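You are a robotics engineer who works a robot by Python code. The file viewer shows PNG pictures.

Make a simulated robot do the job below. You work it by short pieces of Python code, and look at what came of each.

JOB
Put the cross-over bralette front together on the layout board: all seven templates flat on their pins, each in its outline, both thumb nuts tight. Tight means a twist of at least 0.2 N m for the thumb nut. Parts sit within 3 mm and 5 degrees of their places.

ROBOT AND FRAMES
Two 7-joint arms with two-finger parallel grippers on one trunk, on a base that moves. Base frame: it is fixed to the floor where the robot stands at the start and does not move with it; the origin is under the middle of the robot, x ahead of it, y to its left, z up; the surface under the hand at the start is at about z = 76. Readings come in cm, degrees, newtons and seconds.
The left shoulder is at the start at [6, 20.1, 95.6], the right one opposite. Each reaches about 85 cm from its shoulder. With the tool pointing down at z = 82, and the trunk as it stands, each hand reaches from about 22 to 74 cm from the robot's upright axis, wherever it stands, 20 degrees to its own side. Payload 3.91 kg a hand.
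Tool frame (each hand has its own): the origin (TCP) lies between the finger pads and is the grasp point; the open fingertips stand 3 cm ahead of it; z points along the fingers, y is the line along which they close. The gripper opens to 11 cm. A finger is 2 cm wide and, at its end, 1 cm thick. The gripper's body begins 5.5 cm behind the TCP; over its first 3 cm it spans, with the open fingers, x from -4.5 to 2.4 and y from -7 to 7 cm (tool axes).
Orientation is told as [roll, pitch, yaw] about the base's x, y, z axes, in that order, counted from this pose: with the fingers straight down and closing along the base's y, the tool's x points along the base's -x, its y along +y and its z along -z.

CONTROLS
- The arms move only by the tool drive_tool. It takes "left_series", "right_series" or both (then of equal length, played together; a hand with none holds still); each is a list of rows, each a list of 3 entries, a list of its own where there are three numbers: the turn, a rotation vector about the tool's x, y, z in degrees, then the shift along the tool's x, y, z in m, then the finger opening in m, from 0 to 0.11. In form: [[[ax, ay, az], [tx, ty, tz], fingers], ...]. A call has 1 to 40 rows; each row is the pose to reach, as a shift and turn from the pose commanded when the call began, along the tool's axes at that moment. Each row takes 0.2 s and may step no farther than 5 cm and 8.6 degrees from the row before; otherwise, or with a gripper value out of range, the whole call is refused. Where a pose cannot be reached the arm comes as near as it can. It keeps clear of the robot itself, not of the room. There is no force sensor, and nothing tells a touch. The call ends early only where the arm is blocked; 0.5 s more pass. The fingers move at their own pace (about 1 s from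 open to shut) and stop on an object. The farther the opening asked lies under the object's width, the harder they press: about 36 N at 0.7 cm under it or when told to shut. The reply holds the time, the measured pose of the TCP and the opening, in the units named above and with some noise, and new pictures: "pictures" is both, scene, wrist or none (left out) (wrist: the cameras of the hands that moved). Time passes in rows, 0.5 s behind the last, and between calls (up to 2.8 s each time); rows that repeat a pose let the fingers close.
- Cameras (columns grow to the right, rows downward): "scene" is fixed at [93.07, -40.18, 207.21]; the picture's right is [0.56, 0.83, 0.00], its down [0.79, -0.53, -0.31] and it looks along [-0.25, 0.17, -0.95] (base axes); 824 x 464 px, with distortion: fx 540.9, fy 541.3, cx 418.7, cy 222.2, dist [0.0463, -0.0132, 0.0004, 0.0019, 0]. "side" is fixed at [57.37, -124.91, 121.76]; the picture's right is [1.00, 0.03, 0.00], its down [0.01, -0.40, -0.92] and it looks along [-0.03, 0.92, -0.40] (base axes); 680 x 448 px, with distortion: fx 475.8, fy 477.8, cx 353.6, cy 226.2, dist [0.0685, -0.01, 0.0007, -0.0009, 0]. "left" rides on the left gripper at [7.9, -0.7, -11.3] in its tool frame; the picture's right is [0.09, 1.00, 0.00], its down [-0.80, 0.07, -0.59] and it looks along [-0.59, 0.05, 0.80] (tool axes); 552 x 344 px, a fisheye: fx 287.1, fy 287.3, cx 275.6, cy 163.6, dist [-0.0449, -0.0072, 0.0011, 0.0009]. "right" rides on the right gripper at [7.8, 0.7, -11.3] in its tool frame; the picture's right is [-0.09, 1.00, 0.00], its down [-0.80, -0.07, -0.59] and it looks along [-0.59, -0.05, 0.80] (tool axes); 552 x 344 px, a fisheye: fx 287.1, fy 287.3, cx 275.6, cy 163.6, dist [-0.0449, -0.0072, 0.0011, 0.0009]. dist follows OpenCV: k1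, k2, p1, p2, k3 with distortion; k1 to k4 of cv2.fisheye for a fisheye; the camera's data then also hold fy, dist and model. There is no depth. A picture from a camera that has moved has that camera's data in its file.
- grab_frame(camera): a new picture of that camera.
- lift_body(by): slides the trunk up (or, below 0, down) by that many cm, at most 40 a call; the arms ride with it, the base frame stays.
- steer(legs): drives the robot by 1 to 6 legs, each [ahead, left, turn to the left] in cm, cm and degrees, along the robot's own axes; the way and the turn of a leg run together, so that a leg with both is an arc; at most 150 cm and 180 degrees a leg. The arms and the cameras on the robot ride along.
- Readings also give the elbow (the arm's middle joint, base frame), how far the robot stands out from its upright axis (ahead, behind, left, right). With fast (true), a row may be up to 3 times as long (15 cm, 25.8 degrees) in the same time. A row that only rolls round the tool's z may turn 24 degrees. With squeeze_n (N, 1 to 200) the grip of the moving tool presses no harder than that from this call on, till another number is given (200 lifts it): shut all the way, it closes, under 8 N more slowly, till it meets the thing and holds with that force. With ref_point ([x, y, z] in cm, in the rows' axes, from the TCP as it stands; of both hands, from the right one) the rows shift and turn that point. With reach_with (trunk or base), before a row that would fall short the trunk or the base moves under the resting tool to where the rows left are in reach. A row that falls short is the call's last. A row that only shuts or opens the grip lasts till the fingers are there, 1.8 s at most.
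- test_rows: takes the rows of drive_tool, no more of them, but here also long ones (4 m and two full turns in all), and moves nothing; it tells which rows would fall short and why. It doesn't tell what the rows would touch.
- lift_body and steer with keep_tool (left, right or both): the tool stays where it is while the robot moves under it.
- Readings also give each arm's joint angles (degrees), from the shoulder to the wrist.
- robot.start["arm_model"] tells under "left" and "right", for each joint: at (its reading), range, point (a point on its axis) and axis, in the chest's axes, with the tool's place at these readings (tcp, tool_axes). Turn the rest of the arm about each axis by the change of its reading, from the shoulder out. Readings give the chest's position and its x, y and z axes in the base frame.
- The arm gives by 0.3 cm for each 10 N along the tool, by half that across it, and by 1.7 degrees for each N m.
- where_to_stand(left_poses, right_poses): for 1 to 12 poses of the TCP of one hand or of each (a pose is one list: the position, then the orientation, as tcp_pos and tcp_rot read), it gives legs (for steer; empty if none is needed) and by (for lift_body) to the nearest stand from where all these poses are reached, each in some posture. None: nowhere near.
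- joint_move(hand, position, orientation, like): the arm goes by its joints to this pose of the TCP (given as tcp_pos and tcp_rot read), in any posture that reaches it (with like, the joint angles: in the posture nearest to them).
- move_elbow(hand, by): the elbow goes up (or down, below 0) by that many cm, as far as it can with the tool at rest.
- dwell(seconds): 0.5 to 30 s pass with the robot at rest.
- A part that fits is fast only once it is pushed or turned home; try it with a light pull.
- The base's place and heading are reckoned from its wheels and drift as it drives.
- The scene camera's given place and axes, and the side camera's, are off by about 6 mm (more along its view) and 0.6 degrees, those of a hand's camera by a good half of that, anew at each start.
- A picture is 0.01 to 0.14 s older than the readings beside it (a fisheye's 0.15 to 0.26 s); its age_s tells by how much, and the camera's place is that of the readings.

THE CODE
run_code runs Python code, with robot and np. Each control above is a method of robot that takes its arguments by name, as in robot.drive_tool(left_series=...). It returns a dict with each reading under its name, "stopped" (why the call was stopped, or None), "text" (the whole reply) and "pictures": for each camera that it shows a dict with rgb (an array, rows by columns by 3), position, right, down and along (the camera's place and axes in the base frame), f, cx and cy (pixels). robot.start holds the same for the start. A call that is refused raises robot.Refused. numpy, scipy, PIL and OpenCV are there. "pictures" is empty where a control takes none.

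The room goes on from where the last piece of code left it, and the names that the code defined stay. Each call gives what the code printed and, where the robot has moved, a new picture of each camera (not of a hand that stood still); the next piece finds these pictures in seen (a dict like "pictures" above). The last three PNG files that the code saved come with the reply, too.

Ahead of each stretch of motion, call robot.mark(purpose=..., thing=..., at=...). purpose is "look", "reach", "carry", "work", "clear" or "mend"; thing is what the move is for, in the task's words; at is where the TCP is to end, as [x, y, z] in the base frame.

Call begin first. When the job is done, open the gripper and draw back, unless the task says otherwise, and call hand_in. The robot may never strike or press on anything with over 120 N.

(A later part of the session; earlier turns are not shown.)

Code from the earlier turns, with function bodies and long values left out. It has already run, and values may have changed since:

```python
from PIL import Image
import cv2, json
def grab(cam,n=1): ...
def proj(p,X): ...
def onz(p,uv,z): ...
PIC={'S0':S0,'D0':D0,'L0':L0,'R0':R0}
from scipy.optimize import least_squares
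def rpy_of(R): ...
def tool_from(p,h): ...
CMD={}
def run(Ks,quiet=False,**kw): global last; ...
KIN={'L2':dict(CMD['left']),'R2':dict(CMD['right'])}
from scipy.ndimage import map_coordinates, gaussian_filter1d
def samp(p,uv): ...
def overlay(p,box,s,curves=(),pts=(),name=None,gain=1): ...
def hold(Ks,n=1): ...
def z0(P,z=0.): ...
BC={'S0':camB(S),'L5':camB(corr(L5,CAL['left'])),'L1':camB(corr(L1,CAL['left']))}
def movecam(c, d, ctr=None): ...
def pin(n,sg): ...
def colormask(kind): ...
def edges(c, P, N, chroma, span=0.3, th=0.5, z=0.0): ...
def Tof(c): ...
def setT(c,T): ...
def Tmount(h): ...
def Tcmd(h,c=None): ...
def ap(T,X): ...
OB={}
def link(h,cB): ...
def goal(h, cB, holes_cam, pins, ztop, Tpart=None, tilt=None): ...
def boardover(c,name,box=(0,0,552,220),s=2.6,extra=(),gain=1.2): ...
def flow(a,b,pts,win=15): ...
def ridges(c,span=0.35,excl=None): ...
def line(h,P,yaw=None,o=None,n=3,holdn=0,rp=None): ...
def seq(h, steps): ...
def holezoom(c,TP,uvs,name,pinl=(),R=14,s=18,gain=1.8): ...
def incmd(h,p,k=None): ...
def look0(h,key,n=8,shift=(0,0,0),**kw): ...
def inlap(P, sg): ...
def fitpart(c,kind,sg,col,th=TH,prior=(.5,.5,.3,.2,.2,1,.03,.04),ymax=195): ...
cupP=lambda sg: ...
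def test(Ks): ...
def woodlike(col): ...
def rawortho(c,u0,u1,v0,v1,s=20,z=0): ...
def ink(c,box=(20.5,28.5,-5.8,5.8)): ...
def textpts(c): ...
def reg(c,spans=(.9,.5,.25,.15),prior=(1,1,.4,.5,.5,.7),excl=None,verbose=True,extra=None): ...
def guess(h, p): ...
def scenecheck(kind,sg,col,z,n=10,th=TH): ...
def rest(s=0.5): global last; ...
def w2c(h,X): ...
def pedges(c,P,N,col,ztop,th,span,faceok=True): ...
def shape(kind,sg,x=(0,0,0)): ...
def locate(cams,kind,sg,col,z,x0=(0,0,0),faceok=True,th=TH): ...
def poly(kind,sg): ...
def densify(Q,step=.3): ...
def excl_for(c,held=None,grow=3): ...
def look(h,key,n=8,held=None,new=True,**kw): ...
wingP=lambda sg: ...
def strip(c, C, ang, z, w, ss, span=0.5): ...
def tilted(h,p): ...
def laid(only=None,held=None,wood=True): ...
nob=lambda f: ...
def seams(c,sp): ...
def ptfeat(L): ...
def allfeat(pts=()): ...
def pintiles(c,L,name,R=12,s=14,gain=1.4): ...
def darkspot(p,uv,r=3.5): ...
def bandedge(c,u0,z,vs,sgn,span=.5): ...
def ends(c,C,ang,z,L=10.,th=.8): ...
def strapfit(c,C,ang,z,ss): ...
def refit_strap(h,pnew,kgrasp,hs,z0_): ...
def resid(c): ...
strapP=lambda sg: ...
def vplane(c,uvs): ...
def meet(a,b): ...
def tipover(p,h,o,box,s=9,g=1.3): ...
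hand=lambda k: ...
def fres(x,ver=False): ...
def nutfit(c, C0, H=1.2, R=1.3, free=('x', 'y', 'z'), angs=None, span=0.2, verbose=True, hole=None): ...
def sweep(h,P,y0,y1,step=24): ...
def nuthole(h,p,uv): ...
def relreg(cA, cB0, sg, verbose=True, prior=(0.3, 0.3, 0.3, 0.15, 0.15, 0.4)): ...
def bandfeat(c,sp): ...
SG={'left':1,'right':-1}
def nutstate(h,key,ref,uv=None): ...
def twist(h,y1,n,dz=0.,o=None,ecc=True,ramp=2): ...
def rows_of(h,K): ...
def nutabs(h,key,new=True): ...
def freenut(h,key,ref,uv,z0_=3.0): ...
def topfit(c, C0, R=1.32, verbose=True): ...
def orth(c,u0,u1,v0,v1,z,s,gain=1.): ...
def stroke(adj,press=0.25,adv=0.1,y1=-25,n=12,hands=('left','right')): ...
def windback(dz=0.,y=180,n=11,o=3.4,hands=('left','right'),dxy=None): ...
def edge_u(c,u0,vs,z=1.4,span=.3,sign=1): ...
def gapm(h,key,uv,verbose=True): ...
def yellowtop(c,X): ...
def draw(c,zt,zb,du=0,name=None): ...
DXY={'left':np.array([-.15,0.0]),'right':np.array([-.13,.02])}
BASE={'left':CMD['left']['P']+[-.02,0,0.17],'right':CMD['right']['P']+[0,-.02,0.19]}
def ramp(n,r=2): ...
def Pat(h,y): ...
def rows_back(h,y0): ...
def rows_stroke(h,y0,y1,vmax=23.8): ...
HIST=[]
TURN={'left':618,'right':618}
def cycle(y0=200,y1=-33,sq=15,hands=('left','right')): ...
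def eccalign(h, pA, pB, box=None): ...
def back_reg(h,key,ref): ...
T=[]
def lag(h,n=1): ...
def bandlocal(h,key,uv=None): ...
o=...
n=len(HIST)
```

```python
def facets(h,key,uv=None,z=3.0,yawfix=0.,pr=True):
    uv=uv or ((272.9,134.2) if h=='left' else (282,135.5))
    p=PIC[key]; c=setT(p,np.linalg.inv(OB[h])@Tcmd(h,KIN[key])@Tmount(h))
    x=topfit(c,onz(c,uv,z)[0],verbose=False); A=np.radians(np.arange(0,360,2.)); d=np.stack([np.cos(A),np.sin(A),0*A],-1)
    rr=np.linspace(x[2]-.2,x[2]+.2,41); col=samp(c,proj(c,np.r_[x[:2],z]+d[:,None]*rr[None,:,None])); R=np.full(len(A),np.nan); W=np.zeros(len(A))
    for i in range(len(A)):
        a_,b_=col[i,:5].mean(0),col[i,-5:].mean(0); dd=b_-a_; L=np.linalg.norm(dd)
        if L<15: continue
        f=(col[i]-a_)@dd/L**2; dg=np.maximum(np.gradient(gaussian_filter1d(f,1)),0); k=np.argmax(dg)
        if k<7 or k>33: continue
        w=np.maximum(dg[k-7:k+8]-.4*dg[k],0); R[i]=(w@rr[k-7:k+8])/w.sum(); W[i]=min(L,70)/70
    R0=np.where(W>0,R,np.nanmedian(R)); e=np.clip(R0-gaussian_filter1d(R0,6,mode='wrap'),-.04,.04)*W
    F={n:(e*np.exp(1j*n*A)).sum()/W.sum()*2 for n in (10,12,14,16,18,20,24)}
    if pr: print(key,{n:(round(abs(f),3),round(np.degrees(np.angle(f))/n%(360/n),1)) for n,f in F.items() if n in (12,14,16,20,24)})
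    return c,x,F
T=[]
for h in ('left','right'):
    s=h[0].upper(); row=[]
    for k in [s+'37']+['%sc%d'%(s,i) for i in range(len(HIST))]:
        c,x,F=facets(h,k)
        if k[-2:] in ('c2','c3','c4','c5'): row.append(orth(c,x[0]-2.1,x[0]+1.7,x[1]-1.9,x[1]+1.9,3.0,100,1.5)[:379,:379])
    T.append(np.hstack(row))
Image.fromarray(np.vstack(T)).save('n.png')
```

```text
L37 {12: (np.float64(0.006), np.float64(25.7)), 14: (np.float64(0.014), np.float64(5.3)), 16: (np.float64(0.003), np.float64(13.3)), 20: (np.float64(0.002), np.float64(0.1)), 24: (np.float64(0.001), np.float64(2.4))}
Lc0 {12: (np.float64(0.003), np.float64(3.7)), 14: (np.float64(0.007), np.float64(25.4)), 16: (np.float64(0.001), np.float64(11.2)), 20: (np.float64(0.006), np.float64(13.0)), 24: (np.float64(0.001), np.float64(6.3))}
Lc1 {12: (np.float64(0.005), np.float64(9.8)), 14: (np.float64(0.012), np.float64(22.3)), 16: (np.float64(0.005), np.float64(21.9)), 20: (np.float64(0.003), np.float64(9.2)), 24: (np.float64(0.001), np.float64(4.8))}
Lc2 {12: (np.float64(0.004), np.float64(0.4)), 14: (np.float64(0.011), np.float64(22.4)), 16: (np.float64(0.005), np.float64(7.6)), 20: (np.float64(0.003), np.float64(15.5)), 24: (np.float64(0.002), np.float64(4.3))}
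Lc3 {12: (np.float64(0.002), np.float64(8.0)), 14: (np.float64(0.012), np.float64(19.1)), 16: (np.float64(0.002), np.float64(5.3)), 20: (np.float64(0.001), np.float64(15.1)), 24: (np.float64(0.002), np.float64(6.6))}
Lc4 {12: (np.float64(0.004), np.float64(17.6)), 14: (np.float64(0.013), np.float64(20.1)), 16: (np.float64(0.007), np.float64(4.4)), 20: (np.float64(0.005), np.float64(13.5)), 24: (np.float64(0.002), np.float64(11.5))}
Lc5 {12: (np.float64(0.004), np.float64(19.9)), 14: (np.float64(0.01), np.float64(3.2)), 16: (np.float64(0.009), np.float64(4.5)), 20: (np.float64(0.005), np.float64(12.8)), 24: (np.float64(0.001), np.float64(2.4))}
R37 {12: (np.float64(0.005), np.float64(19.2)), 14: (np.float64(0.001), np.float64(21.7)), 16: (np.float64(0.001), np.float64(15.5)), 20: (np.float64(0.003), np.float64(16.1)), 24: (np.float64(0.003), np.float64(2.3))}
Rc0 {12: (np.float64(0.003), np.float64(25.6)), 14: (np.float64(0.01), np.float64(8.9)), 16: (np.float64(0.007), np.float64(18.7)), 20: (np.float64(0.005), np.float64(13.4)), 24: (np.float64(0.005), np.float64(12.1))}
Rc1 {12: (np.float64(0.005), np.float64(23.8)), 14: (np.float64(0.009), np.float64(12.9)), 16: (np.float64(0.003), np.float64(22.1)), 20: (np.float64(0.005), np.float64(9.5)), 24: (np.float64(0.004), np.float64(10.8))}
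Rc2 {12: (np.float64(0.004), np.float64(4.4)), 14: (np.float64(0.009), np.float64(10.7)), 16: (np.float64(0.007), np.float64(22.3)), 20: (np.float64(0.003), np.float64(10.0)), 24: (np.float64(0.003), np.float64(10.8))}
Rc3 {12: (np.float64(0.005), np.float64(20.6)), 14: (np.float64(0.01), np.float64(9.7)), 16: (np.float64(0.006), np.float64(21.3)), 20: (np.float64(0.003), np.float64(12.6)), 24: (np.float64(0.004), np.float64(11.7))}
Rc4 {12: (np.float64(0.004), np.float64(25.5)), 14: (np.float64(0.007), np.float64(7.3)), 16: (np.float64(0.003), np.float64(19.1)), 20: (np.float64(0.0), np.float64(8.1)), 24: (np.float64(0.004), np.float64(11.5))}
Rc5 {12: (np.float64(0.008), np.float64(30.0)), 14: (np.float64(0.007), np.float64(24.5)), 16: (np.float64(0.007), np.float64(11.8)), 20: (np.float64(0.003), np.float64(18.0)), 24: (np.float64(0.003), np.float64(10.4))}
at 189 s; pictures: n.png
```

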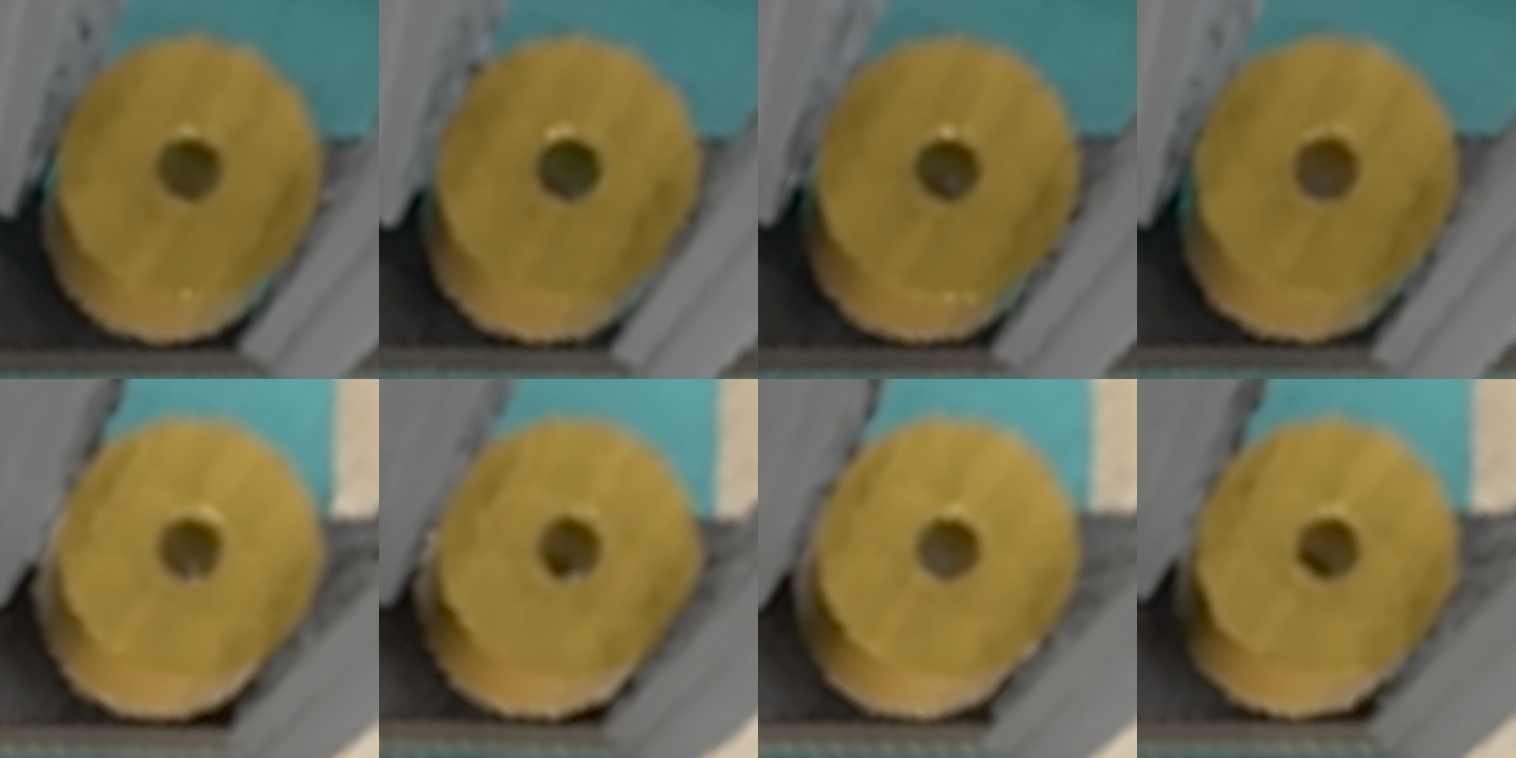

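```python
def handturn(h,pA,pB,verbose=True):
    # turn of the hand about the vertical between two nearby pictures, from tracked scene points (cw negative)
    c=setT(pA,np.linalg.inv(OB[h])@Tcmd(h)@Tmount(h)); gA=np.clip(pA['f32'].mean(-1),0,255).astype(np.uint8); gB=np.clip(pB['f32'].mean(-1),0,255).astype(np.uint8)
    m=np.zeros(gA.shape,np.uint8); m[8:178,12:-12]=255; m[98:,180:378]=0
    yy,xx=np.mgrid[:344,:552]; m[np.hypot(xx-275.6,yy-163.6)>285]=0
    pts=cv2.goodFeaturesToTrack(gA,150,.008,5,mask=m).reshape(-1,2)
    q,st,_=cv2.calcOpticalFlowPyrLK(gA,gB,pts.reshape(-1,1,2),None,winSize=(15,15),maxLevel=2,criteria=(3,50,.001)); q=q.reshape(-1,2); k=st.ravel()>0; pts,q=pts[k],q[k]
    X=onz(c,pts,0.); X=np.where((np.abs(X[:,1])>22)[:,None]|(X[:,0]<-2.5)[:,None],onz(c,pts,-1.5),onz(c,pts,.6)); k=np.linalg.norm(X-c['position'],axis=1)<60; X,q=X[k],q[k]
    s=least_squares(lambda d:np.r_[(proj(movecam(c,d),X)-q).ravel()/.15,d[:3]/.5,d[3:5]/.3],np.zeros(6),loss='soft_l1')
    T0=Tof(c)@np.linalg.inv(Tmount(h)); T1=Tof(movecam(c,s.x))@np.linalg.inv(Tmount(h))
    if verbose: print(h,'n',len(X),'turn',s.x[3:].round(3),'tcp shift',(T1-T0)[:3,3].round(3),'rms px',(np.median(np.abs(s.fun))*.15*1.48).round(3))
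    return s.x[5]
rest(0.5)
A={h:grab(h,12) for h in ('left','right')}
for h in A: print(h,lag(h))
Ks={h:np.array([np.r_[CMD[h]['P'],CMD[h]['rpy'],3.3]]*2) for h in A}
robot.mark(purpose='work',thing='the two thumb nuts (let go to grip anew)',at=[float(x) for x in CMD['left']['P']])
run(Ks,squeeze_n=15)
for h in A:
    s=h[0].upper(); PIC[s+'40']=A[h]; KIN[s+'40']=dict(CMD[h]); PIC[s+'41']=grab(h,12); KIN[s+'41']=dict(CMD[h])
    print(h,lag(h)); handturn(h,A[h],PIC[s+'41'])
    for k in ('40','41'): bandlocal(h,s+k); facets(h,s+k)
Image.fromarray(np.hstack([np.vstack([overlay(PIC[s+k],(208,70,348,165),5.5,gain=1.5) for k in ('37','41')]) for s in 'LR'])).save('n.png')
Image.fromarray(np.hstack([overlay(PIC[k],(5,205,65,265),12,gain=1.4) for k in ('L37','L41')])).save('m.png')
```

```text
left (0.69, np.float64(0.04), 2.61)
right (-0.04, np.float64(-0.12), 2.63)
rows 2 stopped None t 190.8 chest [25.55, 13.17, 113.42]
left cmd [79.75 57.05 82.96] [  0.   0. -33.] | cam [79.77 56.58 82.92] [ -0.61   0.19 -32.4 ] | read [79.84, 56.47, 82.84] [-0.5, 0.2, -32.4] open 3.33 
   q [27.2, 59.4, -2.0, 66.2, -21.9, 47.2, -46.0] elbow [57.4, 51.16, 125.17]
right cmd [78.2  23.1  82.97] [  0.   0. -33.] | cam [78.38 22.34 82.91] [ -0.27   0.3  -33.05] | read [78.47, 22.58, 82.88] [-0.2, 0.4, -33.0] open 3.33 
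   q [-26.4, 81.9, 2.7, 59.3, -26.2, 51.6, 78.4] elbow [61.01, 4.89, 122.74]
left (0.6, np.float64(-0.08), 3.33)
left n 70 turn [-0.153  0.046 -0.016] tcp shift [-0.038  0.017 -0.056] rms px 0.14
L40 edge [-0.002 -0.818] 44 z 4.839
L40 {12: (np.float64(0.006), np.float64(19.1)), 14: (np.float64(0.011), np.float64(2.4)), 16: (np.float64(0.01), np.float64(4.3)), 20: (np.float64(0.004), np.float64(12.6)), 24: (np.float64(0.002), np.float64(2.9))}
L41 edge [-0.    -0.751] 44 z 4.84
L41 {12: (np.float64(0.002), np.float64(13.3)), 14: (np.float64(0.012), np.float64(6.8)), 16: (np.float64(0.004), np.float64(15.5)), 20: (np.float64(0.001), np.float64(9.8)), 24: (np.float64(0.001), np.float64(6.5))}
right (-0.03, np.float64(-0.07), 3.33)
right n 71 turn [0.204 0.479 0.124] tcp shift [-0.014 -0.036  0.071] rms px 0.542
R40 edge [ 0.001 -0.631] 44 z 5.068
R40 {12: (np.float64(0.007), np.float64(2.1)), 14: (np.float64(0.009), np.float64(23.5)), 16: (np.float64(0.009), np.float64(10.6)), 20: (np.float64(0.003), np.float64(0.0)), 24: (np.float64(0.003), np.float64(9.5))}
R41 edge [ 0.009 -0.597] 44 z 4.994
R41 {12: (np.float64(0.002), np.float64(23.9)), 14: (np.float64(0.008), np.float64(24.2)), 16: (np.float64(0.006), np.float64(9.5)), 20: (np.float64(0.004), np.float64(9.0)), 24: (np.float64(0.003), np.float64(9.8))}
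at 191 s; pictures: scene, right, left, side, n.png, m.png
```

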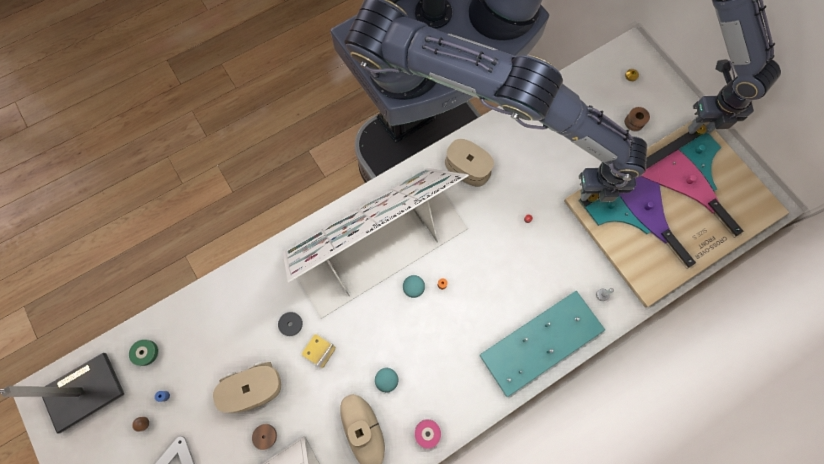

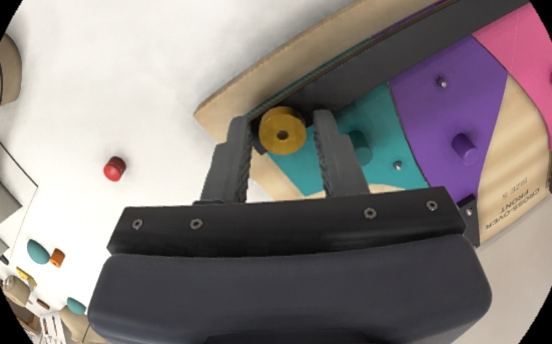

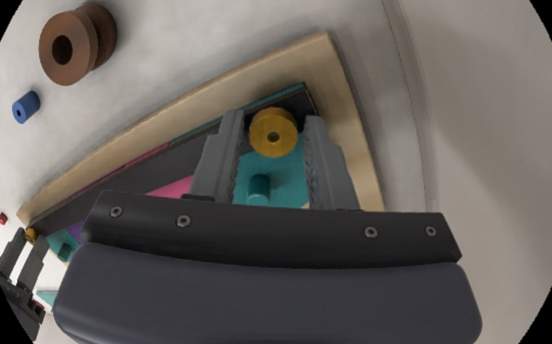

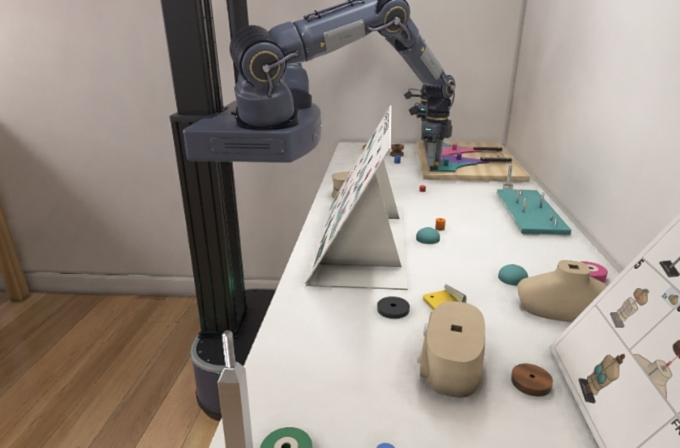

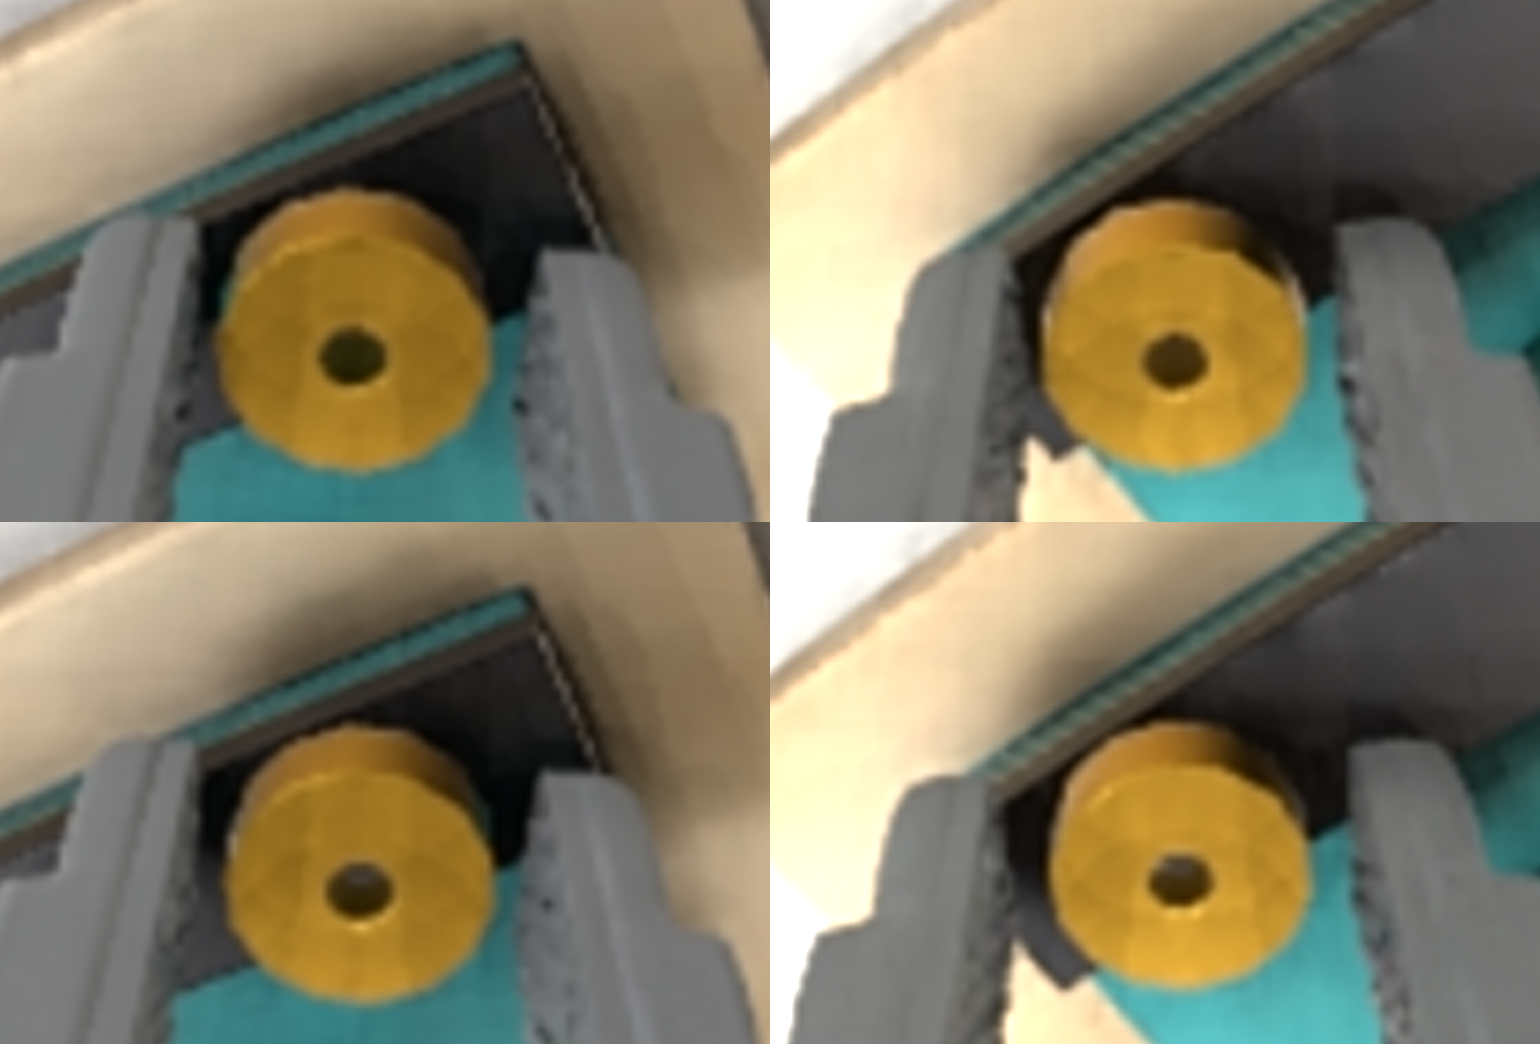

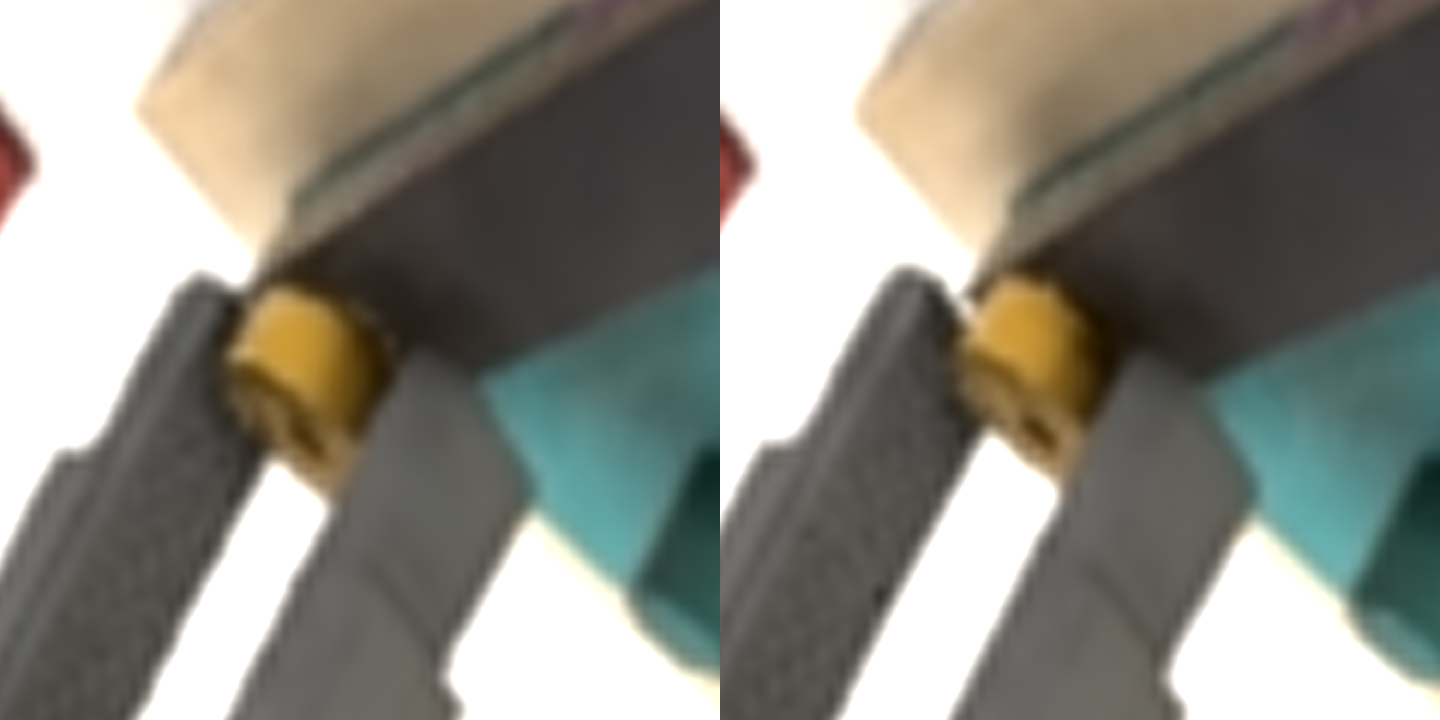

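```python
Ks=hold({h:np.array(rows_back(h,180)) for h in ('left','right')},1)
if test(Ks):
    robot.mark(purpose='work',thing='screw on the two thumb nuts (wind back for the next stroke)',at=[float(x) for x in Ks['left'][-1,:3]])
    run(Ks,squeeze_n=15)
    for h,b in (('left','L42'),('right','R42')): PIC[b]=grab(h,16); KIN[b]=dict(CMD[h])
    a=freenut('left','L42','L38',(273.6,135.5),3.0); b=freenut('right','R42','R38',(282.3,136),3.0)
    gapm('left','L42',(273.6,135.5)); gapm('right','R42',(282.3,136))
    Image.fromarray(np.hstack([np.vstack([overlay(PIC[k],(228,85,328,165),7,gain=1.7) for k in ks]) for ks in (('L38','L42'),('R38','R42'))])).save('n.png')
    T=[]
    for h,ks,sg in (('left',('L41','L42'),1),('right',('R41','R42'),-1)):
        row=[]
        for k in ks:
            c=BC[k] if k in BC else setT(PIC[k],np.linalg.inv(OB[h])@Tcmd(h,KIN[k])@Tmount(h)); v0,v1=(12,21) if sg>0 else (-21,-12); s=80; a=orth(c,-1.6,3.9,v0,v1,1.4,s,1.8).copy(); row.append(a); print(k,c['position'].round(2))
        T.append(np.hstack(row))
    Image.fromarray(np.vstack(T)).save('m.png')
```

```text
test: every row is in reach
rows 12 stopped None t 193.4 chest [25.63, 13.14, 113.78]
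left cmd [79.9  57.05 82.96] [  0.   0. 180.] | cam [79.93 56.57 82.9 ] [   0.22   -0.6  -179.59] | read [79.88, 56.44, 83.04] [0.2, -0.3, -179.8] open 3.33 
   q [6.0, 68.6, -46.4, 65.9, 32.7, 49.2, 136.4] elbow [62.91, 40.16, 124.01]
right cmd [78.33 23.08 82.97] [  0.   0. 180.] | cam [78.48 22.37 82.82] [   0.21   -0.65 -179.65] | read [78.55, 22.5, 82.74] [0.2, -0.5, -179.7] open 3.33 
   q [-11.7, 87.6, 33.7, 58.3, -63.0, 63.7, -120.8] elbow [64.34, -1.69, 117.54]
relreg n 134 d [-0.078 -0.172  0.021 -0.085 -0.01  -0.641] rms 0.015
left tool [ 1.137 16.887  5.081] [  -0.03   -0.48 -177.63] hole px [272.19 134.9 ] r 0.308 nut top [ 1.194 16.978  3.011] in tool [ 0.078 -0.088  2.07 ]
relreg n 182 d [ 0.02  -0.175  0.013 -0.116 -0.021 -1.232] rms 0.018
right tool [  1.354 -17.03    5.063] [  -0.19   -0.61 -179.18] hole px [282.1  137.52] r 0.302 nut top [  1.296 -17.029   2.998] in tool [-0.036  0.005  2.065]
L42 nut u 0.251 R 1.279 far -0.154 near 2.538 z by near 3.825 z by far -0.676 z by reg 2.975
R42 nut u 0.327 R 1.278 far -0.102 near 2.635 z by near 3.728 z by far -0.693 z by reg 2.968
L41 [-6.16 20.33 16.24]
L42 [ 9.12 17.87 16.23]
R41 [ -5.62 -12.51  16.58]
R42 [  9.72 -17.36  16.57]
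at 193 s; pictures: scene, right, left, side, n.png, m.png
```

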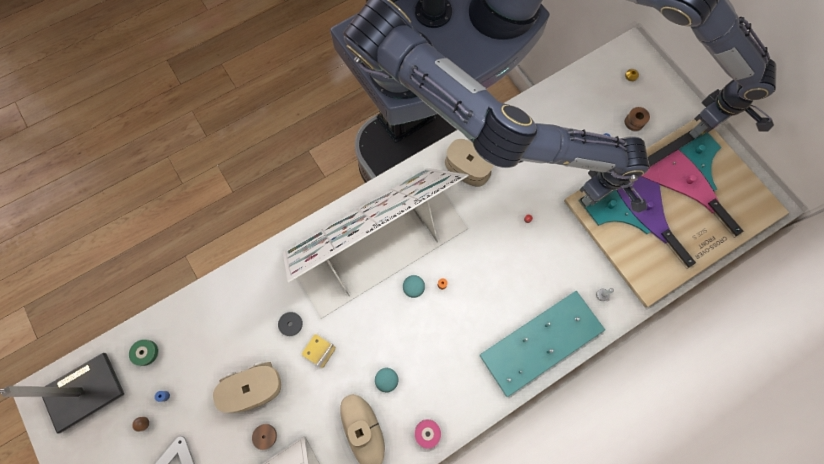

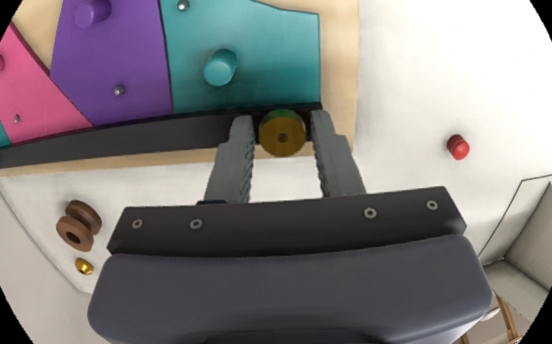

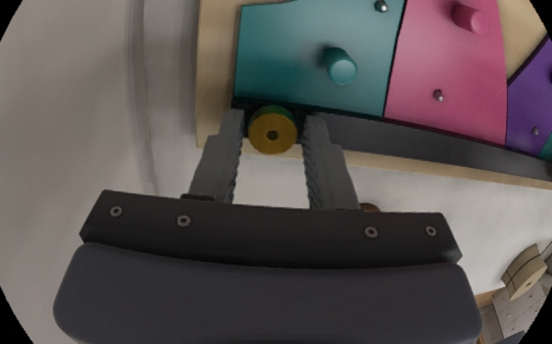

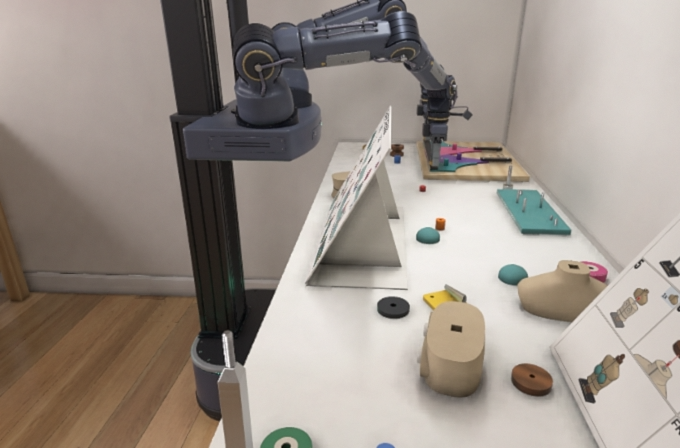

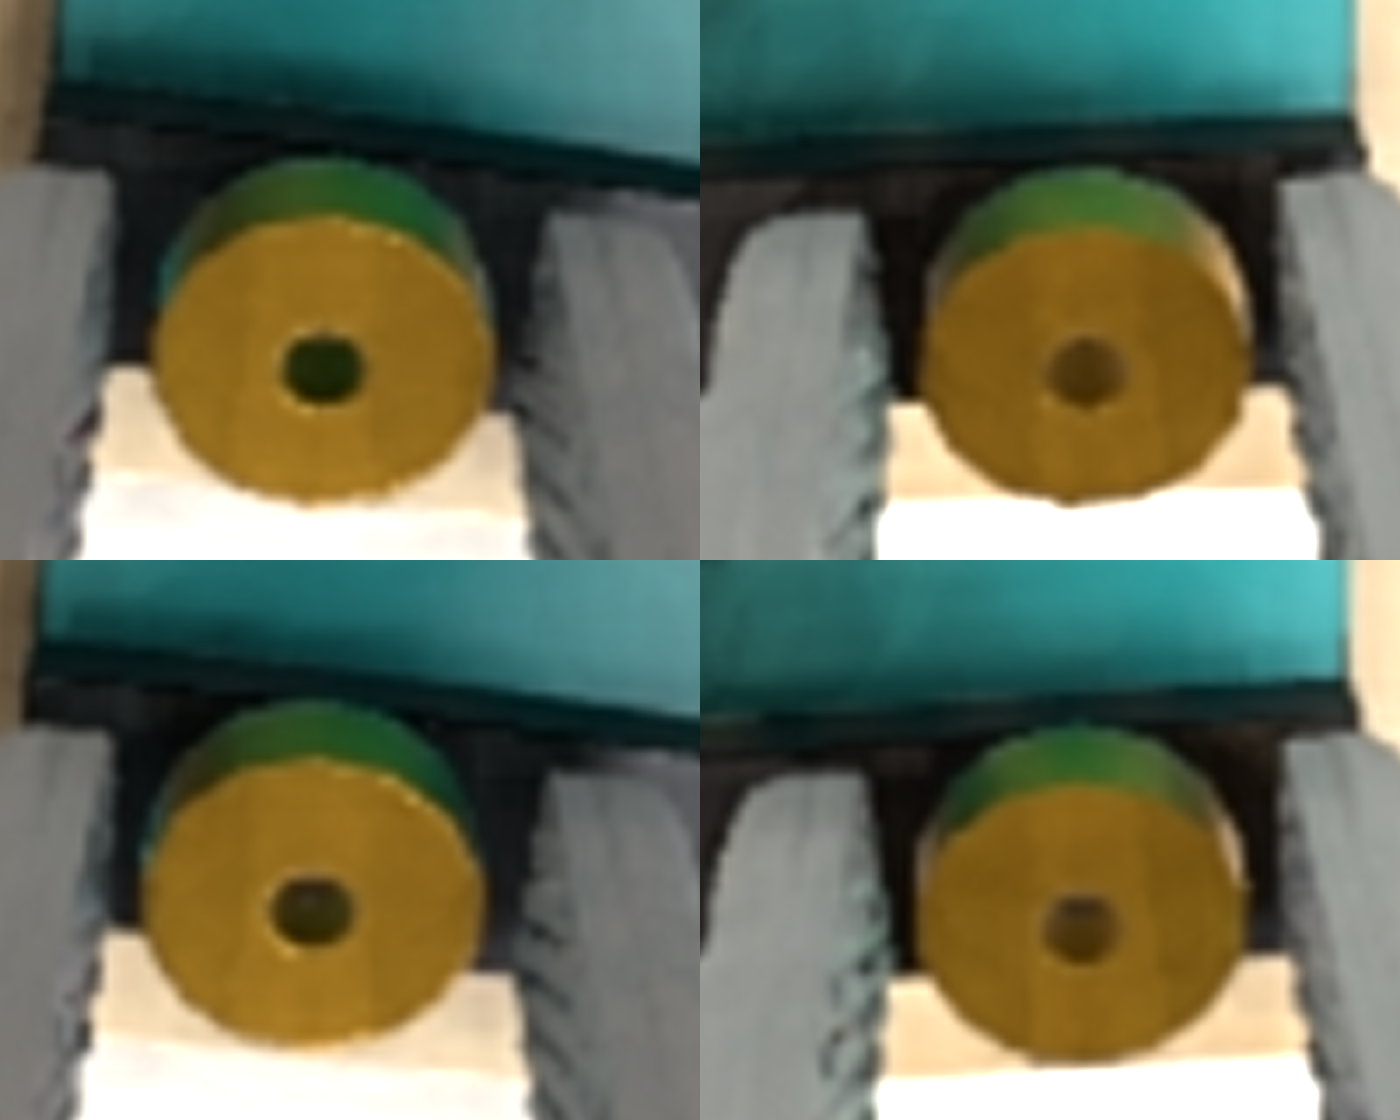

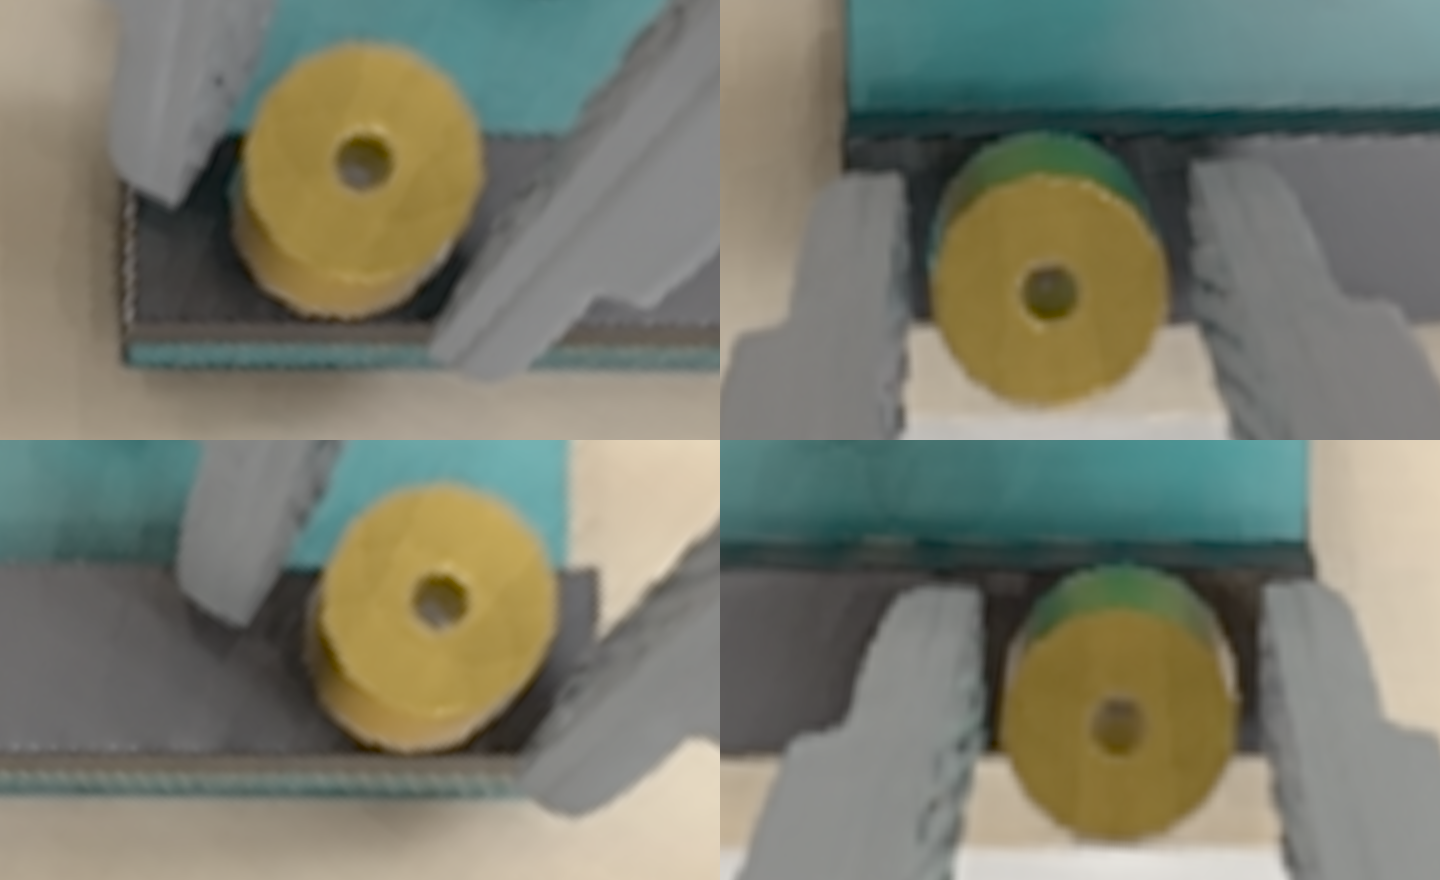

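```python
BASE['left']=BASE['left']+[.04,.05,-.1]; BASE['right']=BASE['right']+[-.02,0,-.1]
def rows_turn(h,y1,n,P_off=0.):
    y0=CMD[h]['rpy'][2]; return [np.r_[Pat(h,y0+(y1-y0)*s)-[0,0,P_off*s],0,0,y0+(y1-y0)*s,0] for s in ramp(n)]
Ks={h:np.array([np.r_[Pat(h,180),0,0,180,3.3],np.r_[Pat(h,180),0,0,180,0]]+rows_turn(h,90,8)) for h in ('left','right')}
Ks=hold(Ks,1); print(Ks['left'].round(2))
if test(Ks):
    robot.mark(purpose='work',thing='tighten the two thumb nuts',at=[float(x) for x in Ks['left'][-1,:3]])
    run(Ks,squeeze_n=26)
    T=[]
    for h in ('left','right'):
        s=h[0].upper(); PIC[s+'43']=grab(h,16); KIN[s+'43']=dict(CMD[h]); print(h,lag(h),PIC[s+'43'].get('age_s')); row=[]
        for k in ('41','42','43'):
            c,x,F=facets(h,s+k,uv=(272.7,135.5) if h=='left' else (282.2,137)); row.append(orth(c,x[0]-2.1,x[0]+2.1,x[1]-2.1,x[1]+2.1,3.0,110,1.5)[:460,:460])
        T.append(np.hstack(row))
    Image.fromarray(np.vstack(T)).save('n.png')
```

```text
[[ 79.94  57.1   82.86   0.     0.   180.     3.3 ]
 [ 79.94  57.1   82.86   0.     0.   180.     0.  ]
 [ 79.94  57.1   82.86   0.     0.   177.28   0.  ]
 [ 79.94  57.1   82.86   0.     0.   165.     0.  ]
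 [ 79.93  57.1   82.86   0.     0.   150.     0.  ]
 [ 79.92  57.1   82.86   0.     0.   135.     0.  ]
 [ 79.91  57.1   82.86   0.     0.   120.     0.  ]
 [ 79.89  57.1   82.86   0.     0.   105.     0.  ]
 [ 79.87  57.1   82.86   0.     0.    92.72   0.  ]
 [ 79.87  57.1   82.86   0.     0.    90.     0.  ]
 [ 79.87  57.1   82.86   0.     0.    90.     0.  ]]
test: every row is in reach
rows 11 stopped None t 196.8 chest [25.59, 13.09, 113.68]
left cmd [79.87 57.1  82.86] [ 0.  0. 90.] | cam [79.82 56.63 82.97] [ 0.35  0.08 90.23] | read [79.74, 56.7, 82.88] [0.2, 0.2, 90.2] open 2.56 
   q [14.2, 63.1, -28.1, 65.8, 9.7, 45.6, 58.6] elbow [60.71, 45.23, 125.29]
right cmd [78.24 23.09 82.87] [ 0.  0. 90.] | cam [78.38 22.39 82.77] [ 0.35 -0.09 90.04] | read [78.4, 22.65, 82.68] [0.4, 0.0, 90.1] open 2.55 
   q [-16.3, 84.9, 23.1, 58.9, -51.4, 58.3, -34.0] elbow [63.34, 0.12, 119.75]
left (0.22, np.float64(0.07), 2.56) 0.211
L41 {12: (np.float64(0.002), np.float64(13.3)), 14: (np.float64(0.011), np.float64(6.8)), 16: (np.float64(0.004), np.float64(15.4)), 20: (np.float64(0.001), np.float64(10.1)), 24: (np.float64(0.001), np.float64(6.4))}
L42 {12: (np.float64(0.006), np.float64(18.4)), 14: (np.float64(0.011), np.float64(6.3)), 16: (np.float64(0.005), np.float64(9.9)), 20: (np.float64(0.003), np.float64(5.9)), 24: (np.float64(0.005), np.float64(2.6))}
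L43 {12: (np.float64(0.007), np.float64(13.6)), 14: (np.float64(0.008), np.float64(24.0)), 16: (np.float64(0.003), np.float64(11.7)), 20: (np.float64(0.002), np.float64(12.3)), 24: (np.float64(0.006), np.float64(12.4))}
right (0.07, np.float64(-0.14), 2.55) 0.243
R41 {12: (np.float64(0.002), np.float64(23.6)), 14: (np.float64(0.008), np.float64(24.2)), 16: (np.float64(0.006), np.float64(9.5)), 20: (np.float64(0.004), np.float64(8.9)), 24: (np.float64(0.003), np.float64(9.9))}
R42 {12: (np.float64(0.008), np.float64(12.9)), 14: (np.float64(0.002), np.float64(2.6)), 16: (np.float64(0.002), np.float64(9.5)), 20: (np.float64(0.0), np.float64(14.1)), 24: (np.float64(0.003), np.float64(11.5))}
R43 {12: (np.float64(0.006), np.float64(27.2)), 14: (np.float64(0.012), np.float64(13.7)), 16: (np.float64(0.008), np.float64(6.4)), 20: (np.float64(0.001), np.float64(14.7)), 24: (np.float64(0.003), np.float64(0.2))}
at 197 s; pictures: scene, right, left, side, n.png
```

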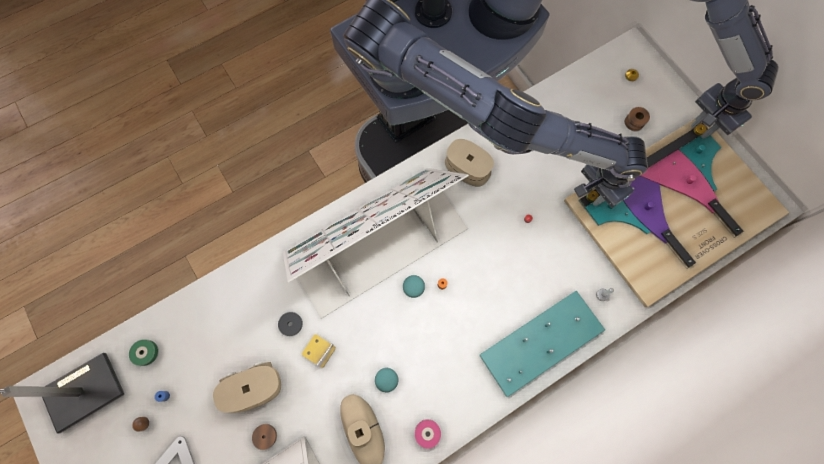

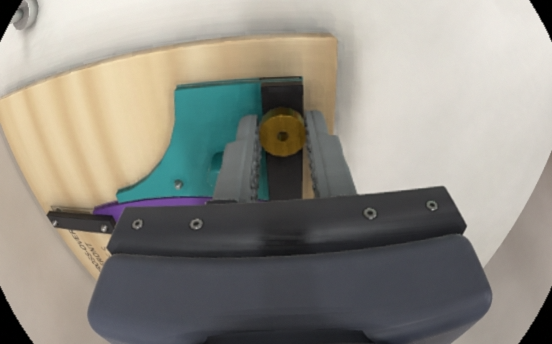

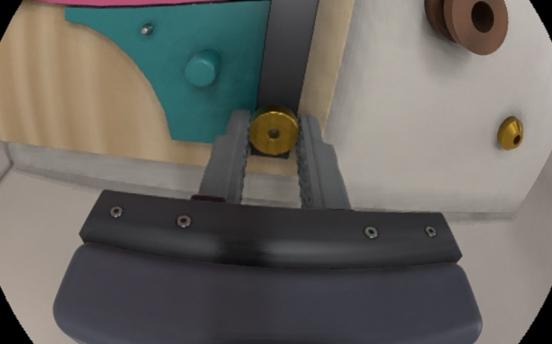

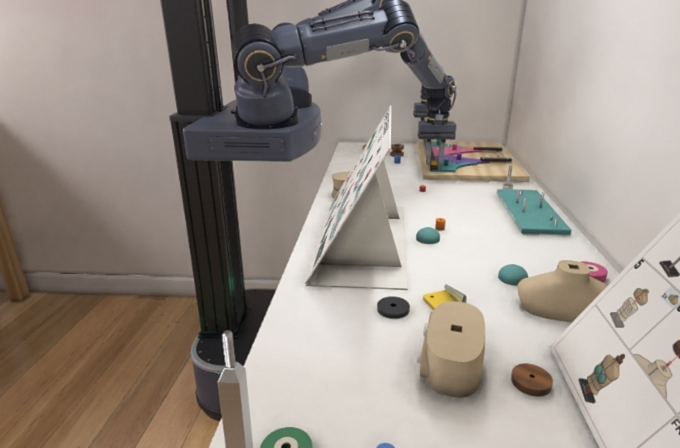

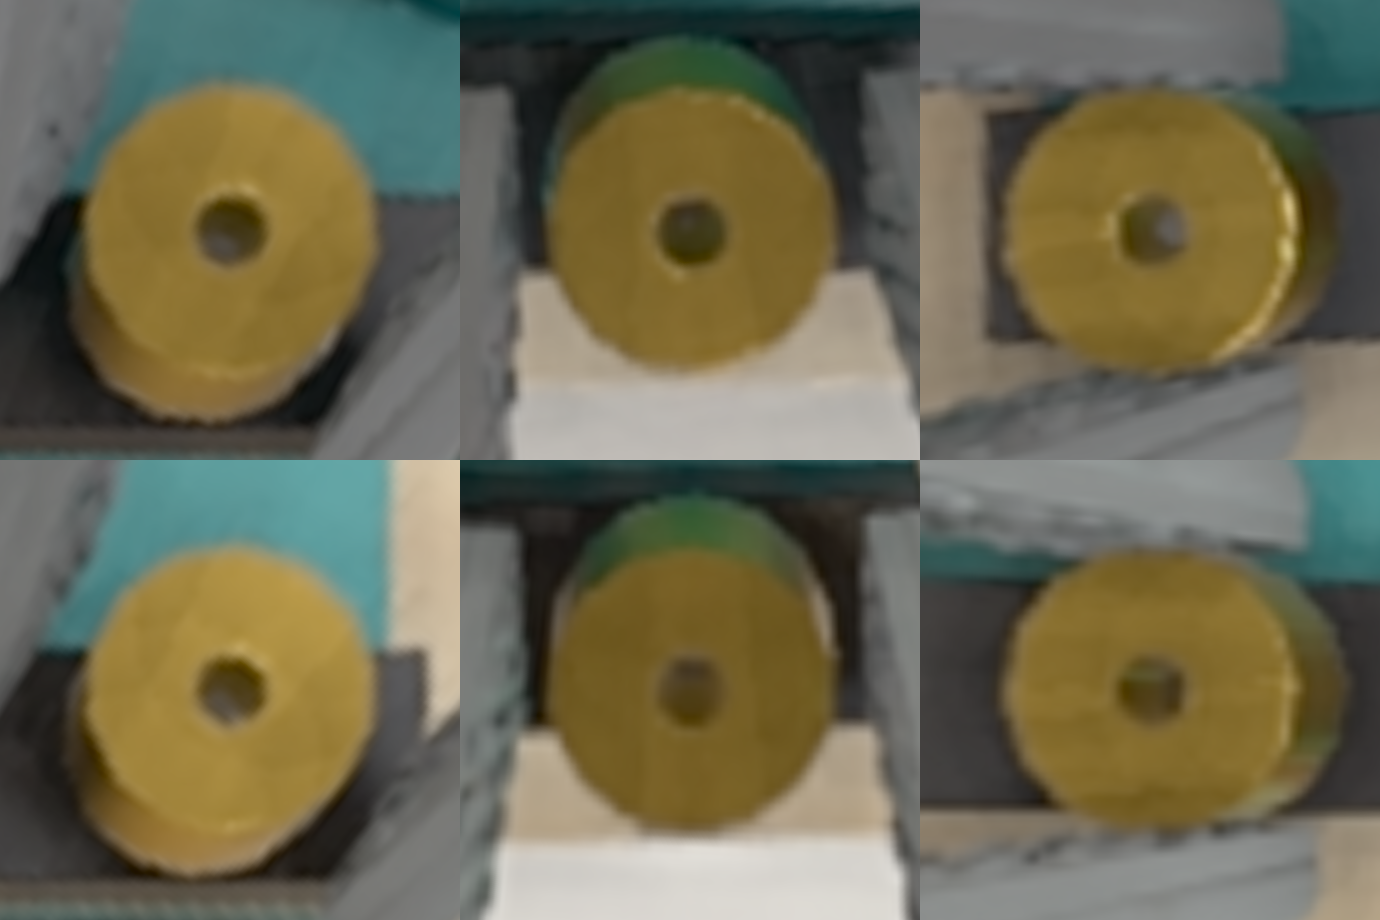

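```python
sd=grab('side',40); PIC['D43']=sd; sc=grab('scene',30); PIC['S43']=sc
a=overlay(sd,(420,145,455,178),20,gain=1.5); b=overlay(sc,(578,180,611,213),20,gain=1.5)
Image.fromarray(np.hstack([a,b])).save('m.png')
Ks=hold({h:np.array(rows_turn(h,-33,8,P_off=.03)) for h in ('left','right')},1)
if test(Ks):
    robot.mark(purpose='work',thing='tighten the two thumb nuts',at=[float(x) for x in Ks['left'][-1,:3]])
    run(Ks,squeeze_n=26)
    T=[]
    for h in ('left','right'):
        s=h[0].upper(); PIC[s+'44']=grab(h,16); KIN[s+'44']=dict(CMD[h]); print(h,lag(h),PIC[s+'44'].get('age_s')); row=[]
        for k in ('40','41','44'):
            c,x,F=facets(h,s+k,uv=(272.7,135.5) if h=='left' else (282.2,137)); row.append(orth(c,x[0]-2.1,x[0]+2.1,x[1]-2.1,x[1]+2.1,3.0,110,1.5)[:460,:460]); bandlocal(h,s+k,(272.7,135.5) if h=='left' else (282.2,136.5))
        T.append(np.hstack(row))
    Image.fromarray(np.vstack(T)).save('n.png')
```

```text
test: every row is in reach
rows 9 stopped None t 199.4 chest [25.56, 13.14, 113.8]
left cmd [79.79 57.1  82.83] [  0.   0. -33.] | cam [79.89 56.42 82.83] [ -0.39   0.19 -32.84] | read [79.78, 56.56, 82.82] [-0.5, 0.3, -32.8] open 2.52 
   q [27.2, 60.1, -2.2, 66.0, -21.9, 46.8, -46.3] elbow [57.91, 51.25, 124.83]
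right cmd [78.18 23.1  82.84] [  0.   0. -33.] | cam [78.31 22.32 82.64] [ -0.07   0.35 -32.91] | read [78.38, 22.6, 82.68] [-0.1, 0.6, -32.9] open 2.51 
   q [-25.5, 82.6, 4.0, 59.1, -27.8, 51.3, 78.9] elbow [61.38, 4.54, 122.66]
left (0.18, np.float64(-0.01), 2.52) 0.215
L40 {12: (np.float64(0.006), np.float64(19.1)), 14: (np.float64(0.011), np.float64(2.4)), 16: (np.float64(0.01), np.float64(4.3)), 20: (np.float64(0.004), np.float64(12.6)), 24: (np.float64(0.002), np.float64(3.1))}
L40 edge [-0.002 -0.818] 44 z 4.838
L41 {12: (np.float64(0.002), np.float64(13.3)), 14: (np.float64(0.011), np.float64(6.8)), 16: (np.float64(0.004), np.float64(15.4)), 20: (np.float64(0.001), np.float64(10.1)), 24: (np.float64(0.001), np.float64(6.4))}
L41 edge [-0.    -0.751] 44 z 4.841
L44 {12: (np.float64(0.009), np.float64(15.9)), 14: (np.float64(0.007), np.float64(2.8)), 16: (np.float64(0.004), np.float64(21.6)), 20: (np.float64(0.003), np.float64(6.3)), 24: (np.float64(0.003), np.float64(3.2))}
L44 edge [-0.008 -0.764] 44 z 4.815
right (0.09, np.float64(-0.18), 2.51) 0.247
R40 {12: (np.float64(0.007), np.float64(1.9)), 14: (np.float64(0.009), np.float64(23.4)), 16: (np.float64(0.009), np.float64(10.6)), 20: (np.float64(0.003), np.float64(17.8)), 24: (np.float64(0.003), np.float64(9.3))}
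R40 edge [ 0.001 -0.631] 44 z 5.068
R41 {12: (np.float64(0.002), np.float64(23.6)), 14: (np.float64(0.008), np.float64(24.2)), 16: (np.float64(0.006), np.float64(9.5)), 20: (np.float64(0.004), np.float64(8.9)), 24: (np.float64(0.003), np.float64(9.9))}
R41 edge [ 0.009 -0.597] 44 z 4.993
R44 {12: (np.float64(0.003), np.float64(28.2)), 14: (np.float64(0.009), np.float64(22.4)), 16: (np.float64(0.003), np.float64(4.2)), 20: (np.float64(0.004), np.float64(12.7)), 24: (np.float64(0.001), np.float64(1.3))}
R44 edge [ 0.01  -0.598] 44 z 4.967
at 199 s; pictures: scene, right, left, side, m.png, n.png
```

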